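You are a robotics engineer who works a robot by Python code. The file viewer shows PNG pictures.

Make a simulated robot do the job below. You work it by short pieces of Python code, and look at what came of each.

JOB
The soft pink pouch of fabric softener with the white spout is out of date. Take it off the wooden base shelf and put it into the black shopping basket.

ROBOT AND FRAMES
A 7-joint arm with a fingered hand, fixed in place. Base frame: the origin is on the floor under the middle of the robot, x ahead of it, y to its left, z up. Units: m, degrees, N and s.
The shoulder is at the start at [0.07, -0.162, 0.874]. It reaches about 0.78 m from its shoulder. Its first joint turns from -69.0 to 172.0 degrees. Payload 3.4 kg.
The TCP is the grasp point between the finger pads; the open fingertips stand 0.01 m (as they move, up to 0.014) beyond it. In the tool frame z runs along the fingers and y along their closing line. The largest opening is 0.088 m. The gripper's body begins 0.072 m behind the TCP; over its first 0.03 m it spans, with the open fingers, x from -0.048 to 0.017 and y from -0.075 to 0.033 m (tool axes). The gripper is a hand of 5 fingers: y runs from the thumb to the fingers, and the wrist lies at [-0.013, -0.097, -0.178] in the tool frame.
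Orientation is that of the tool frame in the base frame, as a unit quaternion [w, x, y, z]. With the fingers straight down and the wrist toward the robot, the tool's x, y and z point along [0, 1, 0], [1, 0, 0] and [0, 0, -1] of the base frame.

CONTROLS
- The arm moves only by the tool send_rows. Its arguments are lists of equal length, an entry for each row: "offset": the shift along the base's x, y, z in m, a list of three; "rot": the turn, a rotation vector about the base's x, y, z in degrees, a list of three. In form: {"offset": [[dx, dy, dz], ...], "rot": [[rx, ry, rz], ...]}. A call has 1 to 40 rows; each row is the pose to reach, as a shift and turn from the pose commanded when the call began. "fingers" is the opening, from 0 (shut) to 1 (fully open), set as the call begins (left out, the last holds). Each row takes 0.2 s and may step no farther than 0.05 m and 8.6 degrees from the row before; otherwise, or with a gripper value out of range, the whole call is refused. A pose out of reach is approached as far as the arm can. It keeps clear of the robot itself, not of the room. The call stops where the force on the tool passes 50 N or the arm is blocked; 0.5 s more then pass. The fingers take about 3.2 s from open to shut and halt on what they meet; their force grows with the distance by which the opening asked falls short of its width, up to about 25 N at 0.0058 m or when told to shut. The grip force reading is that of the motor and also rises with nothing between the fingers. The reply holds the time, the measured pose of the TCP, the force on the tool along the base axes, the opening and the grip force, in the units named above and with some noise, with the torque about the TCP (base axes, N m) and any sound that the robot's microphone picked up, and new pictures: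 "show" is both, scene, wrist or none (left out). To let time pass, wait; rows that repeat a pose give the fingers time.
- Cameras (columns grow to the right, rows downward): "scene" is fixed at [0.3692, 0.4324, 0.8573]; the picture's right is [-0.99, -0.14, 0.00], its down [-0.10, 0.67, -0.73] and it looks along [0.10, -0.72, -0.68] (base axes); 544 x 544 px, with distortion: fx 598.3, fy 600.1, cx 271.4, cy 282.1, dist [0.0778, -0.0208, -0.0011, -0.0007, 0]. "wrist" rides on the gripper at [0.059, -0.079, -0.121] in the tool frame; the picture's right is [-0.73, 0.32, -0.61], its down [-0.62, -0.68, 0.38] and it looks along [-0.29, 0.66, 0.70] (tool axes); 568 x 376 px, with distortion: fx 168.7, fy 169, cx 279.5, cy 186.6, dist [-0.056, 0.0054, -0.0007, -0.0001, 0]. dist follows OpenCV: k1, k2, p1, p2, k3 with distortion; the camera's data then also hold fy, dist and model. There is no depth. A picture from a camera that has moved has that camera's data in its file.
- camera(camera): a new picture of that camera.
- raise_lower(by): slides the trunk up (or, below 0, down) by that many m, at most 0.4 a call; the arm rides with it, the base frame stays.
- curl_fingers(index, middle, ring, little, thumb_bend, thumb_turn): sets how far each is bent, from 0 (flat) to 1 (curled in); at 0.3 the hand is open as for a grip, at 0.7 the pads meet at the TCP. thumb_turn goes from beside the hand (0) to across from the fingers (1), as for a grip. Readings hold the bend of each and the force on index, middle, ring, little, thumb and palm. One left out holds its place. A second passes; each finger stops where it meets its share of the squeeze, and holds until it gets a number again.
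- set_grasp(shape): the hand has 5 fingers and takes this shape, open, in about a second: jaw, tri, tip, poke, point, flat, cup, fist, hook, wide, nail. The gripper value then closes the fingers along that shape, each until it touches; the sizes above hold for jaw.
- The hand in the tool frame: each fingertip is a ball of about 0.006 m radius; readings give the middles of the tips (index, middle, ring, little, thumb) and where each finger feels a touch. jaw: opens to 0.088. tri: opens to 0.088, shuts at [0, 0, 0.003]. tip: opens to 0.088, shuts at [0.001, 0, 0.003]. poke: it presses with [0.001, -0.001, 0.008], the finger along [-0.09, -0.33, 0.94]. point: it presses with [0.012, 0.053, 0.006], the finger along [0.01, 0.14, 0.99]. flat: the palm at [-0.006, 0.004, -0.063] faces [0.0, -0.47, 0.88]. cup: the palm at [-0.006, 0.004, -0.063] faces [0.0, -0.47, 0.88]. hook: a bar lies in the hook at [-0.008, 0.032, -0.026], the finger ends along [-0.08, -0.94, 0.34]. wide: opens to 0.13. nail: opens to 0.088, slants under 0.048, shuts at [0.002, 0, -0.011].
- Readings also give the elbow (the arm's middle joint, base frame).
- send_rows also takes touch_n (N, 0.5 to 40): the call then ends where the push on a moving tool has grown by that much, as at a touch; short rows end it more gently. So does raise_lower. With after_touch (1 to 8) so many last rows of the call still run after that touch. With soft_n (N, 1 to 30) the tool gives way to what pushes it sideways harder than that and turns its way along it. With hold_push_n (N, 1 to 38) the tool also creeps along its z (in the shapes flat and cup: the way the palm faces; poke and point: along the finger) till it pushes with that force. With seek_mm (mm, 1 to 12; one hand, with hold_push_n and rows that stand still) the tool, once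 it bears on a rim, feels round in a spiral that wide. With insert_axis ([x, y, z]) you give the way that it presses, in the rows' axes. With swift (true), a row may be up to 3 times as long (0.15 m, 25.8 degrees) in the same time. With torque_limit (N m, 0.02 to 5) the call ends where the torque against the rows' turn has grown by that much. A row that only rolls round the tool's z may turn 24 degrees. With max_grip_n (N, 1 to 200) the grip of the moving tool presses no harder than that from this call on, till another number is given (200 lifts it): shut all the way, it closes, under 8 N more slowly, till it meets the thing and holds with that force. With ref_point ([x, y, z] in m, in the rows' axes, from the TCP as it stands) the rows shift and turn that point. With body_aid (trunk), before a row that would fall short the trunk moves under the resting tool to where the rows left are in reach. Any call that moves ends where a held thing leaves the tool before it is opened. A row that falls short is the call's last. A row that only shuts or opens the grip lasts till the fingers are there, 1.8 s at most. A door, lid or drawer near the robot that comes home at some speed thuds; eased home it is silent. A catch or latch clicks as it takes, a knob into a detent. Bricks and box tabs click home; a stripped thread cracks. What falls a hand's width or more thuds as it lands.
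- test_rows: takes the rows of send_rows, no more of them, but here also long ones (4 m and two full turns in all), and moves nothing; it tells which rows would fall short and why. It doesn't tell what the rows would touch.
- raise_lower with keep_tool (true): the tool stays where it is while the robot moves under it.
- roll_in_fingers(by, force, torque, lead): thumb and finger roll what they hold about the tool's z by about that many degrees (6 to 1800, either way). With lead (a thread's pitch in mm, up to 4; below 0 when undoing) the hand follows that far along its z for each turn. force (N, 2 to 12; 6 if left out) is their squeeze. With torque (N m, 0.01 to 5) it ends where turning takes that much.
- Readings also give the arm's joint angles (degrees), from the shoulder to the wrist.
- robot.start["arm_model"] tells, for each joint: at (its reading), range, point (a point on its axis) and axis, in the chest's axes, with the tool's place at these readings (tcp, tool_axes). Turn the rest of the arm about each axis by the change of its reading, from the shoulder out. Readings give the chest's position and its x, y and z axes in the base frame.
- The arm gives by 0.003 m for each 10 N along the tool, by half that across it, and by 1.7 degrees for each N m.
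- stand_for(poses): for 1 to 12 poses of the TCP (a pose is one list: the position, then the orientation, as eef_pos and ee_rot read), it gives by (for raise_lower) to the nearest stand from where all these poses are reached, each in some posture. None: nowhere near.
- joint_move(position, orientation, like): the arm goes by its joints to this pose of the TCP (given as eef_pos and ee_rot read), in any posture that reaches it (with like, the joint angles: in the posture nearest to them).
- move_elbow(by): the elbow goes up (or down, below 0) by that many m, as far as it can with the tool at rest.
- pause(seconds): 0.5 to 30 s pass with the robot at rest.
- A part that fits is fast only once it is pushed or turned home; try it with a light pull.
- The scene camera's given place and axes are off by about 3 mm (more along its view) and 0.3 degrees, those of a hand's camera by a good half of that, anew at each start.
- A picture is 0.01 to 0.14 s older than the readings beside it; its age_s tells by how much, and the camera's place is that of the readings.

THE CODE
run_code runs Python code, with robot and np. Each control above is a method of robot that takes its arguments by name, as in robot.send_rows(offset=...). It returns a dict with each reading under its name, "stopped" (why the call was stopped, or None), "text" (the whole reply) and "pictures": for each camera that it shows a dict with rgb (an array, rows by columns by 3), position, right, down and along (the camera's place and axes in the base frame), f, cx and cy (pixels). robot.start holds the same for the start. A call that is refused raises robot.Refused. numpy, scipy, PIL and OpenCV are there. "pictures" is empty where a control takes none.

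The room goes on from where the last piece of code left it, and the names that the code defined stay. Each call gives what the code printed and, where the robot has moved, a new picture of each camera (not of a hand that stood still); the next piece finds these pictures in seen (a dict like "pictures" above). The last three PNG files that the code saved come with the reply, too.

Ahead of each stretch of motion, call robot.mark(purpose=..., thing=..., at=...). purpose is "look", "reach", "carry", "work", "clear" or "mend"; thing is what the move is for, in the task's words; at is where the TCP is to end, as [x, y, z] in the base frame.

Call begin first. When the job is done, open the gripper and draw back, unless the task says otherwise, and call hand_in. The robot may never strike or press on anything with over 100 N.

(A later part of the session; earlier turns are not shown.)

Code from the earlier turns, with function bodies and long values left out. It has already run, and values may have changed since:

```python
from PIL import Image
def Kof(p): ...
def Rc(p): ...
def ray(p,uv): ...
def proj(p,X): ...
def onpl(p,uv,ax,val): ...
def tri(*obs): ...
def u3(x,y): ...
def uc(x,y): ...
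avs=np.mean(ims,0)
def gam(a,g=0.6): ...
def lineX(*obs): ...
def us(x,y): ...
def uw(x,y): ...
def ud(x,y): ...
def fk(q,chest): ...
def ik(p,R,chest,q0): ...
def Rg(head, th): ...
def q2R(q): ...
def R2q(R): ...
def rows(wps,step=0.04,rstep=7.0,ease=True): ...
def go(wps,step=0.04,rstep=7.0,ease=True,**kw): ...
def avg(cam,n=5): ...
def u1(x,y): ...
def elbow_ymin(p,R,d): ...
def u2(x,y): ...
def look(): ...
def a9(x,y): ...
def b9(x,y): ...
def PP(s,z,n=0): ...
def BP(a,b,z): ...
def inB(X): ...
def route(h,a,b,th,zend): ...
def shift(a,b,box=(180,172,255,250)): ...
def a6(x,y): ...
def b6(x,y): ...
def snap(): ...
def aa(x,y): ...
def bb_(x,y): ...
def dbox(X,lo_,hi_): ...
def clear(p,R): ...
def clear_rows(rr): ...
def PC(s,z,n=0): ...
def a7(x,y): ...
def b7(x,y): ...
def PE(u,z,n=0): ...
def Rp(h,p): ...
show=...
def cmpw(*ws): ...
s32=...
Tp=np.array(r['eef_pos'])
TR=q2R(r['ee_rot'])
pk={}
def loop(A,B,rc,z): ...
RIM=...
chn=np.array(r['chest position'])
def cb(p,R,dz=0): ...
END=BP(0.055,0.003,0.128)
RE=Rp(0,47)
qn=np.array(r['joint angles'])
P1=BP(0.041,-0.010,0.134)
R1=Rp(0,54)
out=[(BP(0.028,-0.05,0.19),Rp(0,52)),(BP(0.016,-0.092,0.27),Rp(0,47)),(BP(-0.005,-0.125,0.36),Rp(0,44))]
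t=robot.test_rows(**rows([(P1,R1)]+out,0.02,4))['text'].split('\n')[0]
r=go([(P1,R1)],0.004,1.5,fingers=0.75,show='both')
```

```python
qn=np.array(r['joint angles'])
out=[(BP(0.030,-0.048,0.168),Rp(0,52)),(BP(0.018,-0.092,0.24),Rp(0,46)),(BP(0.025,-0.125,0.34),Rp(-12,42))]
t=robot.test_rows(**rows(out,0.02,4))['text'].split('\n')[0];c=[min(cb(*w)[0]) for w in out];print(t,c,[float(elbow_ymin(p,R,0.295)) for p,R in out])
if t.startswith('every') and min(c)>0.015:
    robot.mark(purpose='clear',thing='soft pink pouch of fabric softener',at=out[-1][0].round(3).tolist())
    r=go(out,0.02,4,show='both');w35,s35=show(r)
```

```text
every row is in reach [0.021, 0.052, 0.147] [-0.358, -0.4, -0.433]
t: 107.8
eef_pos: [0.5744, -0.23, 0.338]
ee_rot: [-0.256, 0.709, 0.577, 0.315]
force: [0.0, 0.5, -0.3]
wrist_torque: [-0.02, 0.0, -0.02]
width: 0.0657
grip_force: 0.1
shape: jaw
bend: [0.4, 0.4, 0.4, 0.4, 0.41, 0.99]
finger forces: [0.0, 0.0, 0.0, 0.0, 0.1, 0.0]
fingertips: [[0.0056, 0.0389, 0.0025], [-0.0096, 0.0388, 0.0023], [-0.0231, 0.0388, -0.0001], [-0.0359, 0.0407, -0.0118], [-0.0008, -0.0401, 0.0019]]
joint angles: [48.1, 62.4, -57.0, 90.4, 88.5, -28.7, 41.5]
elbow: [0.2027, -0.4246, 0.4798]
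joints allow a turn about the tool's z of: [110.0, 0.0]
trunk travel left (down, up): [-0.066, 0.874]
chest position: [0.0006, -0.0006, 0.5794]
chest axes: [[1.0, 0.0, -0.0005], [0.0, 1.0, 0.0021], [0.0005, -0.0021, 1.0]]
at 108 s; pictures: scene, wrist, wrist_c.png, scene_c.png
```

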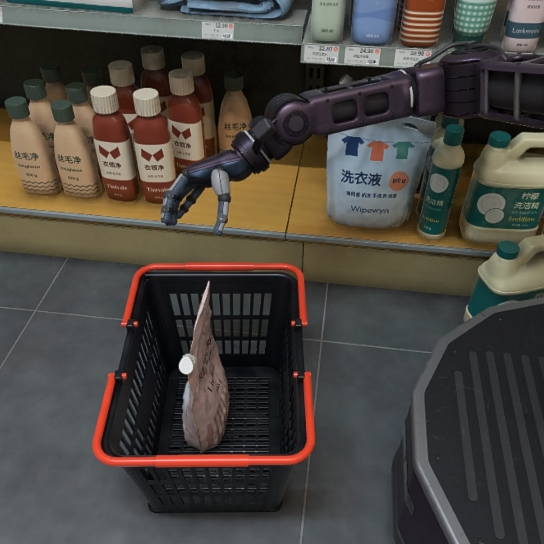

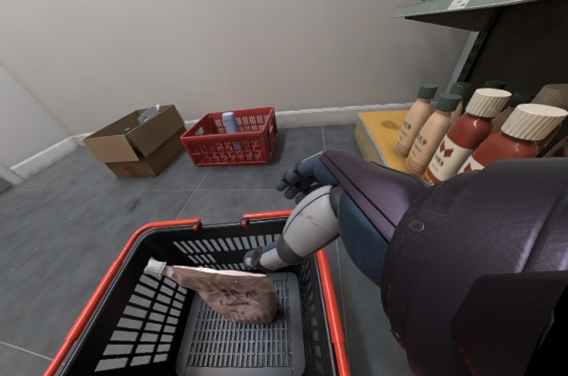

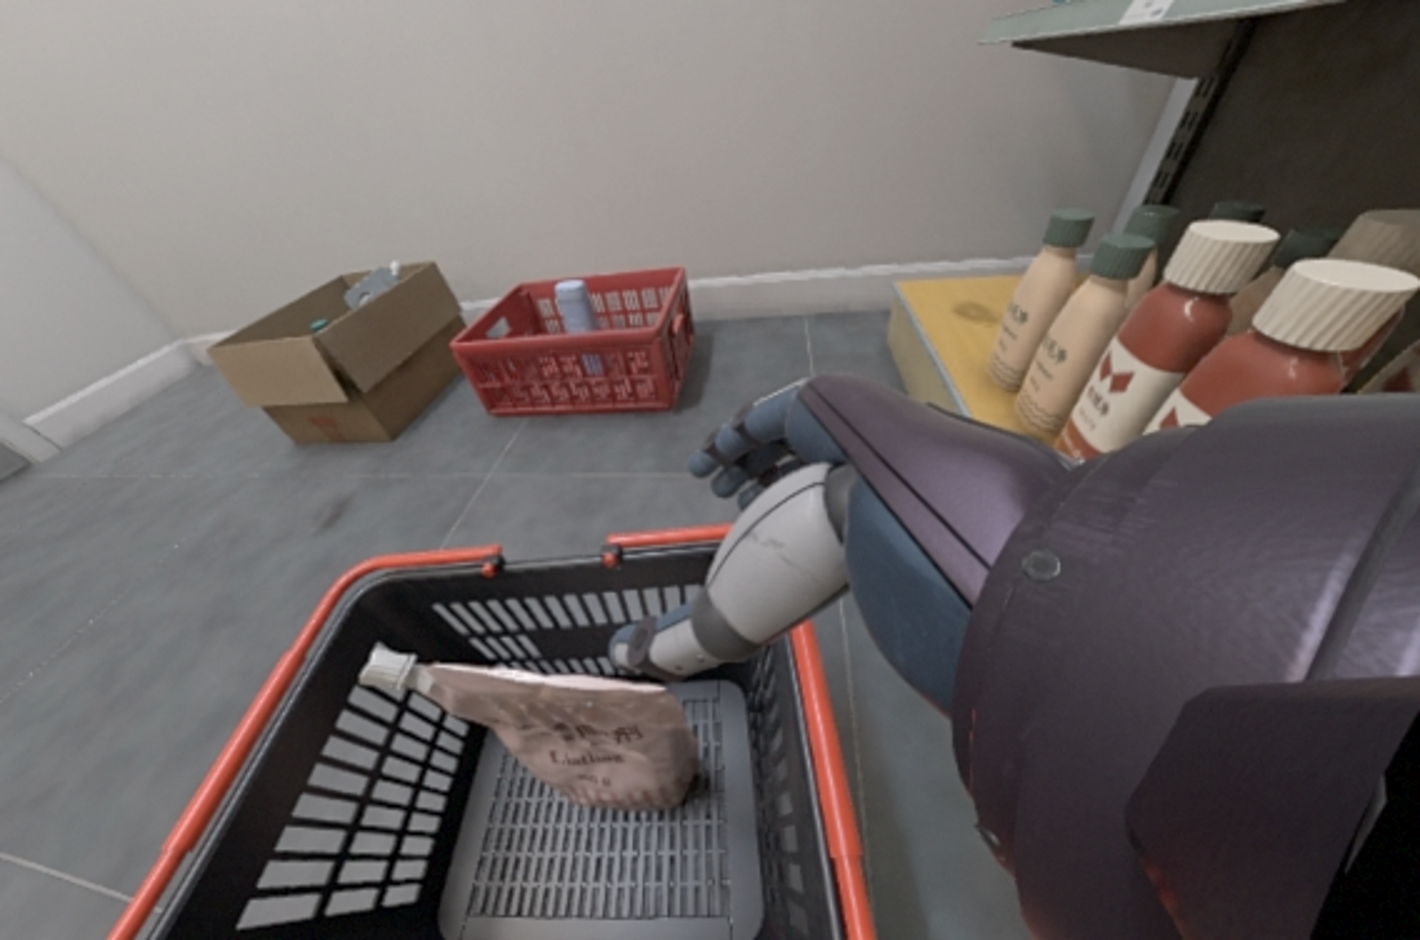

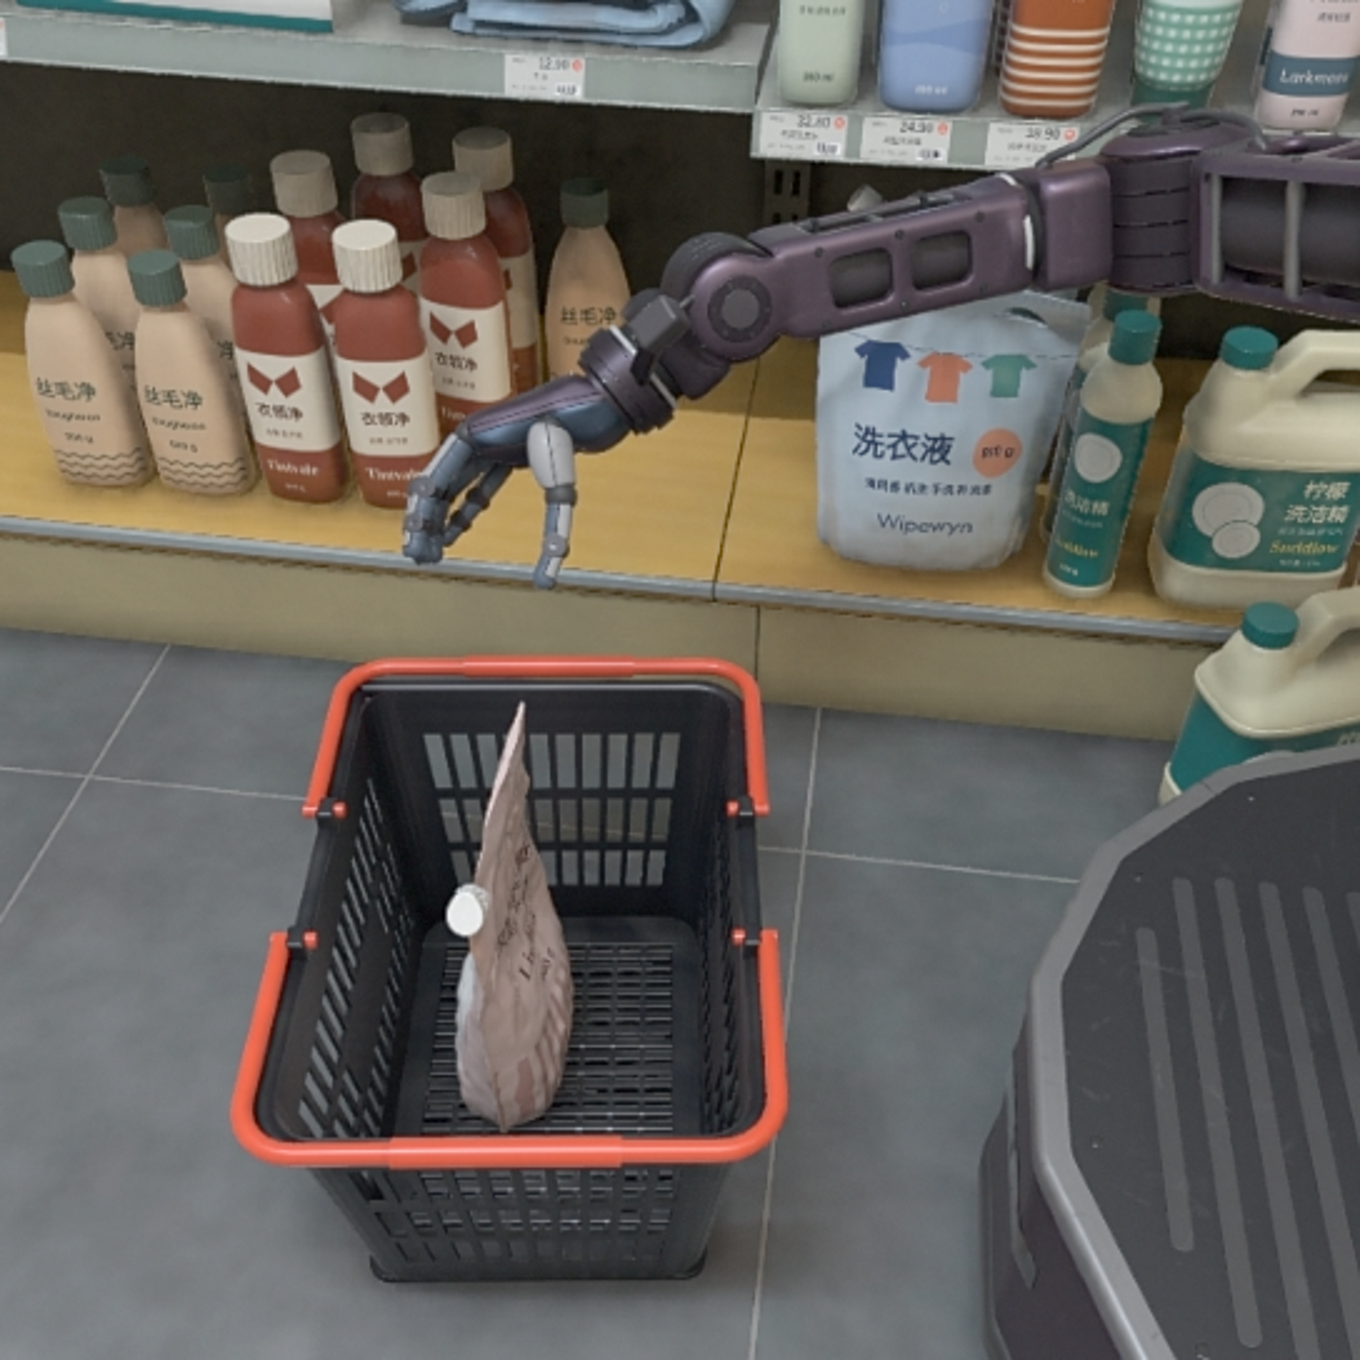

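```python
s36=avg('scene',4)
df=np.abs(s36['rgb']*avs.mean()/s36['rgb'].mean()-avs).max(2)
Image.fromarray(np.hstack([gam(s36['rgb'],0.8),np.repeat(np.clip(df*4,0,255).astype(np.uint8)[...,None],3,2)])).resize((1632,816),Image.BICUBIC).save('cmp.png')
print(shift(s35,s36,(175,280,235,450)))
```

```text
(array([0, 0]), 0.9998210072517395)
at 108 s; pictures: cmp.png
```

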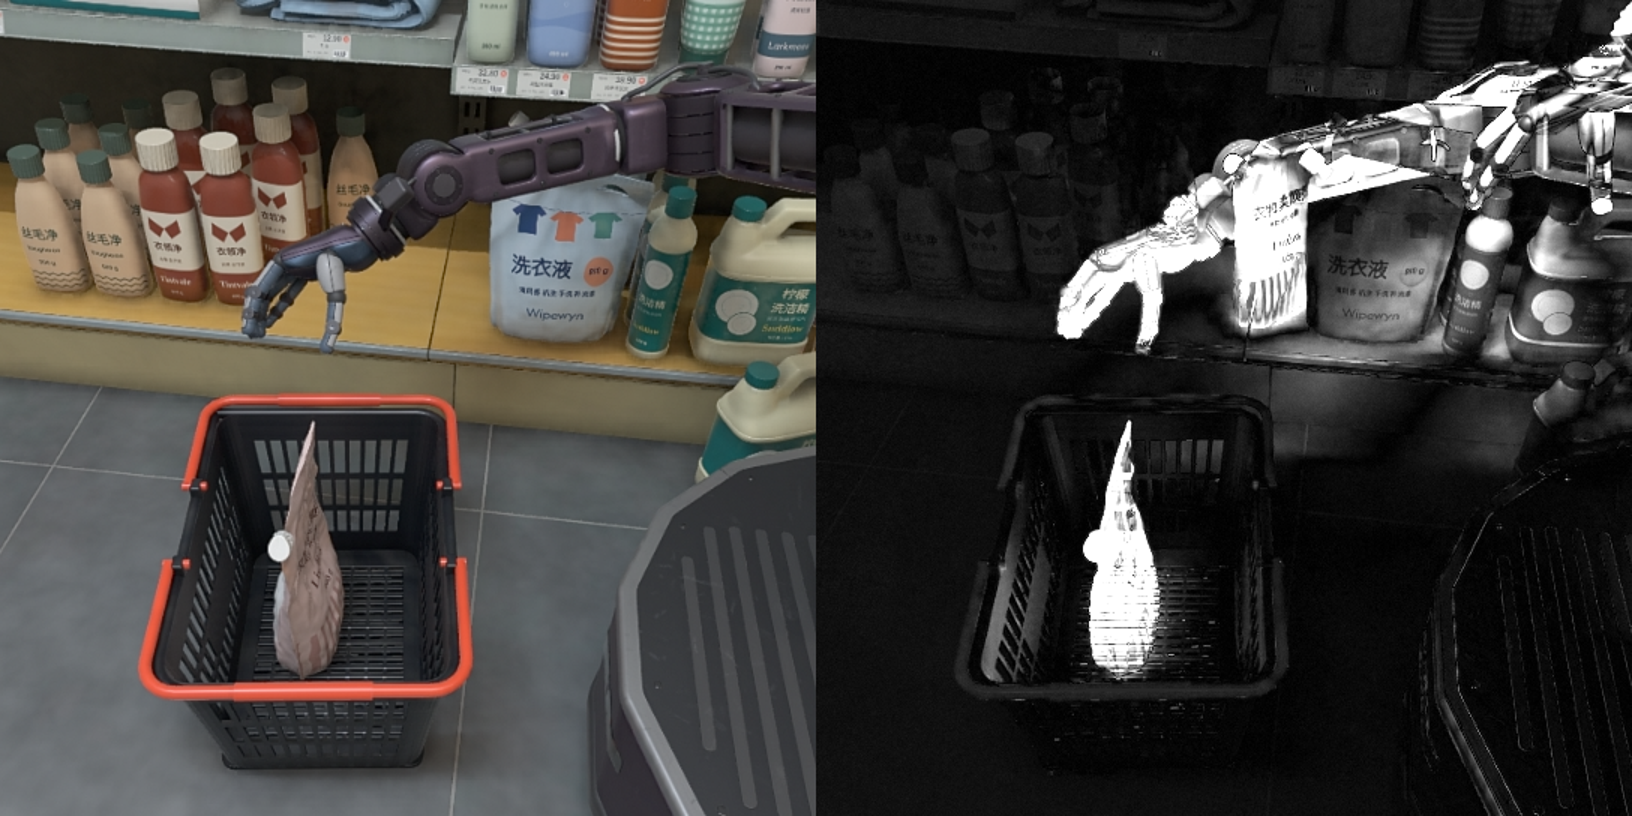

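Request:
hand_in()

```text
Handed in.
```

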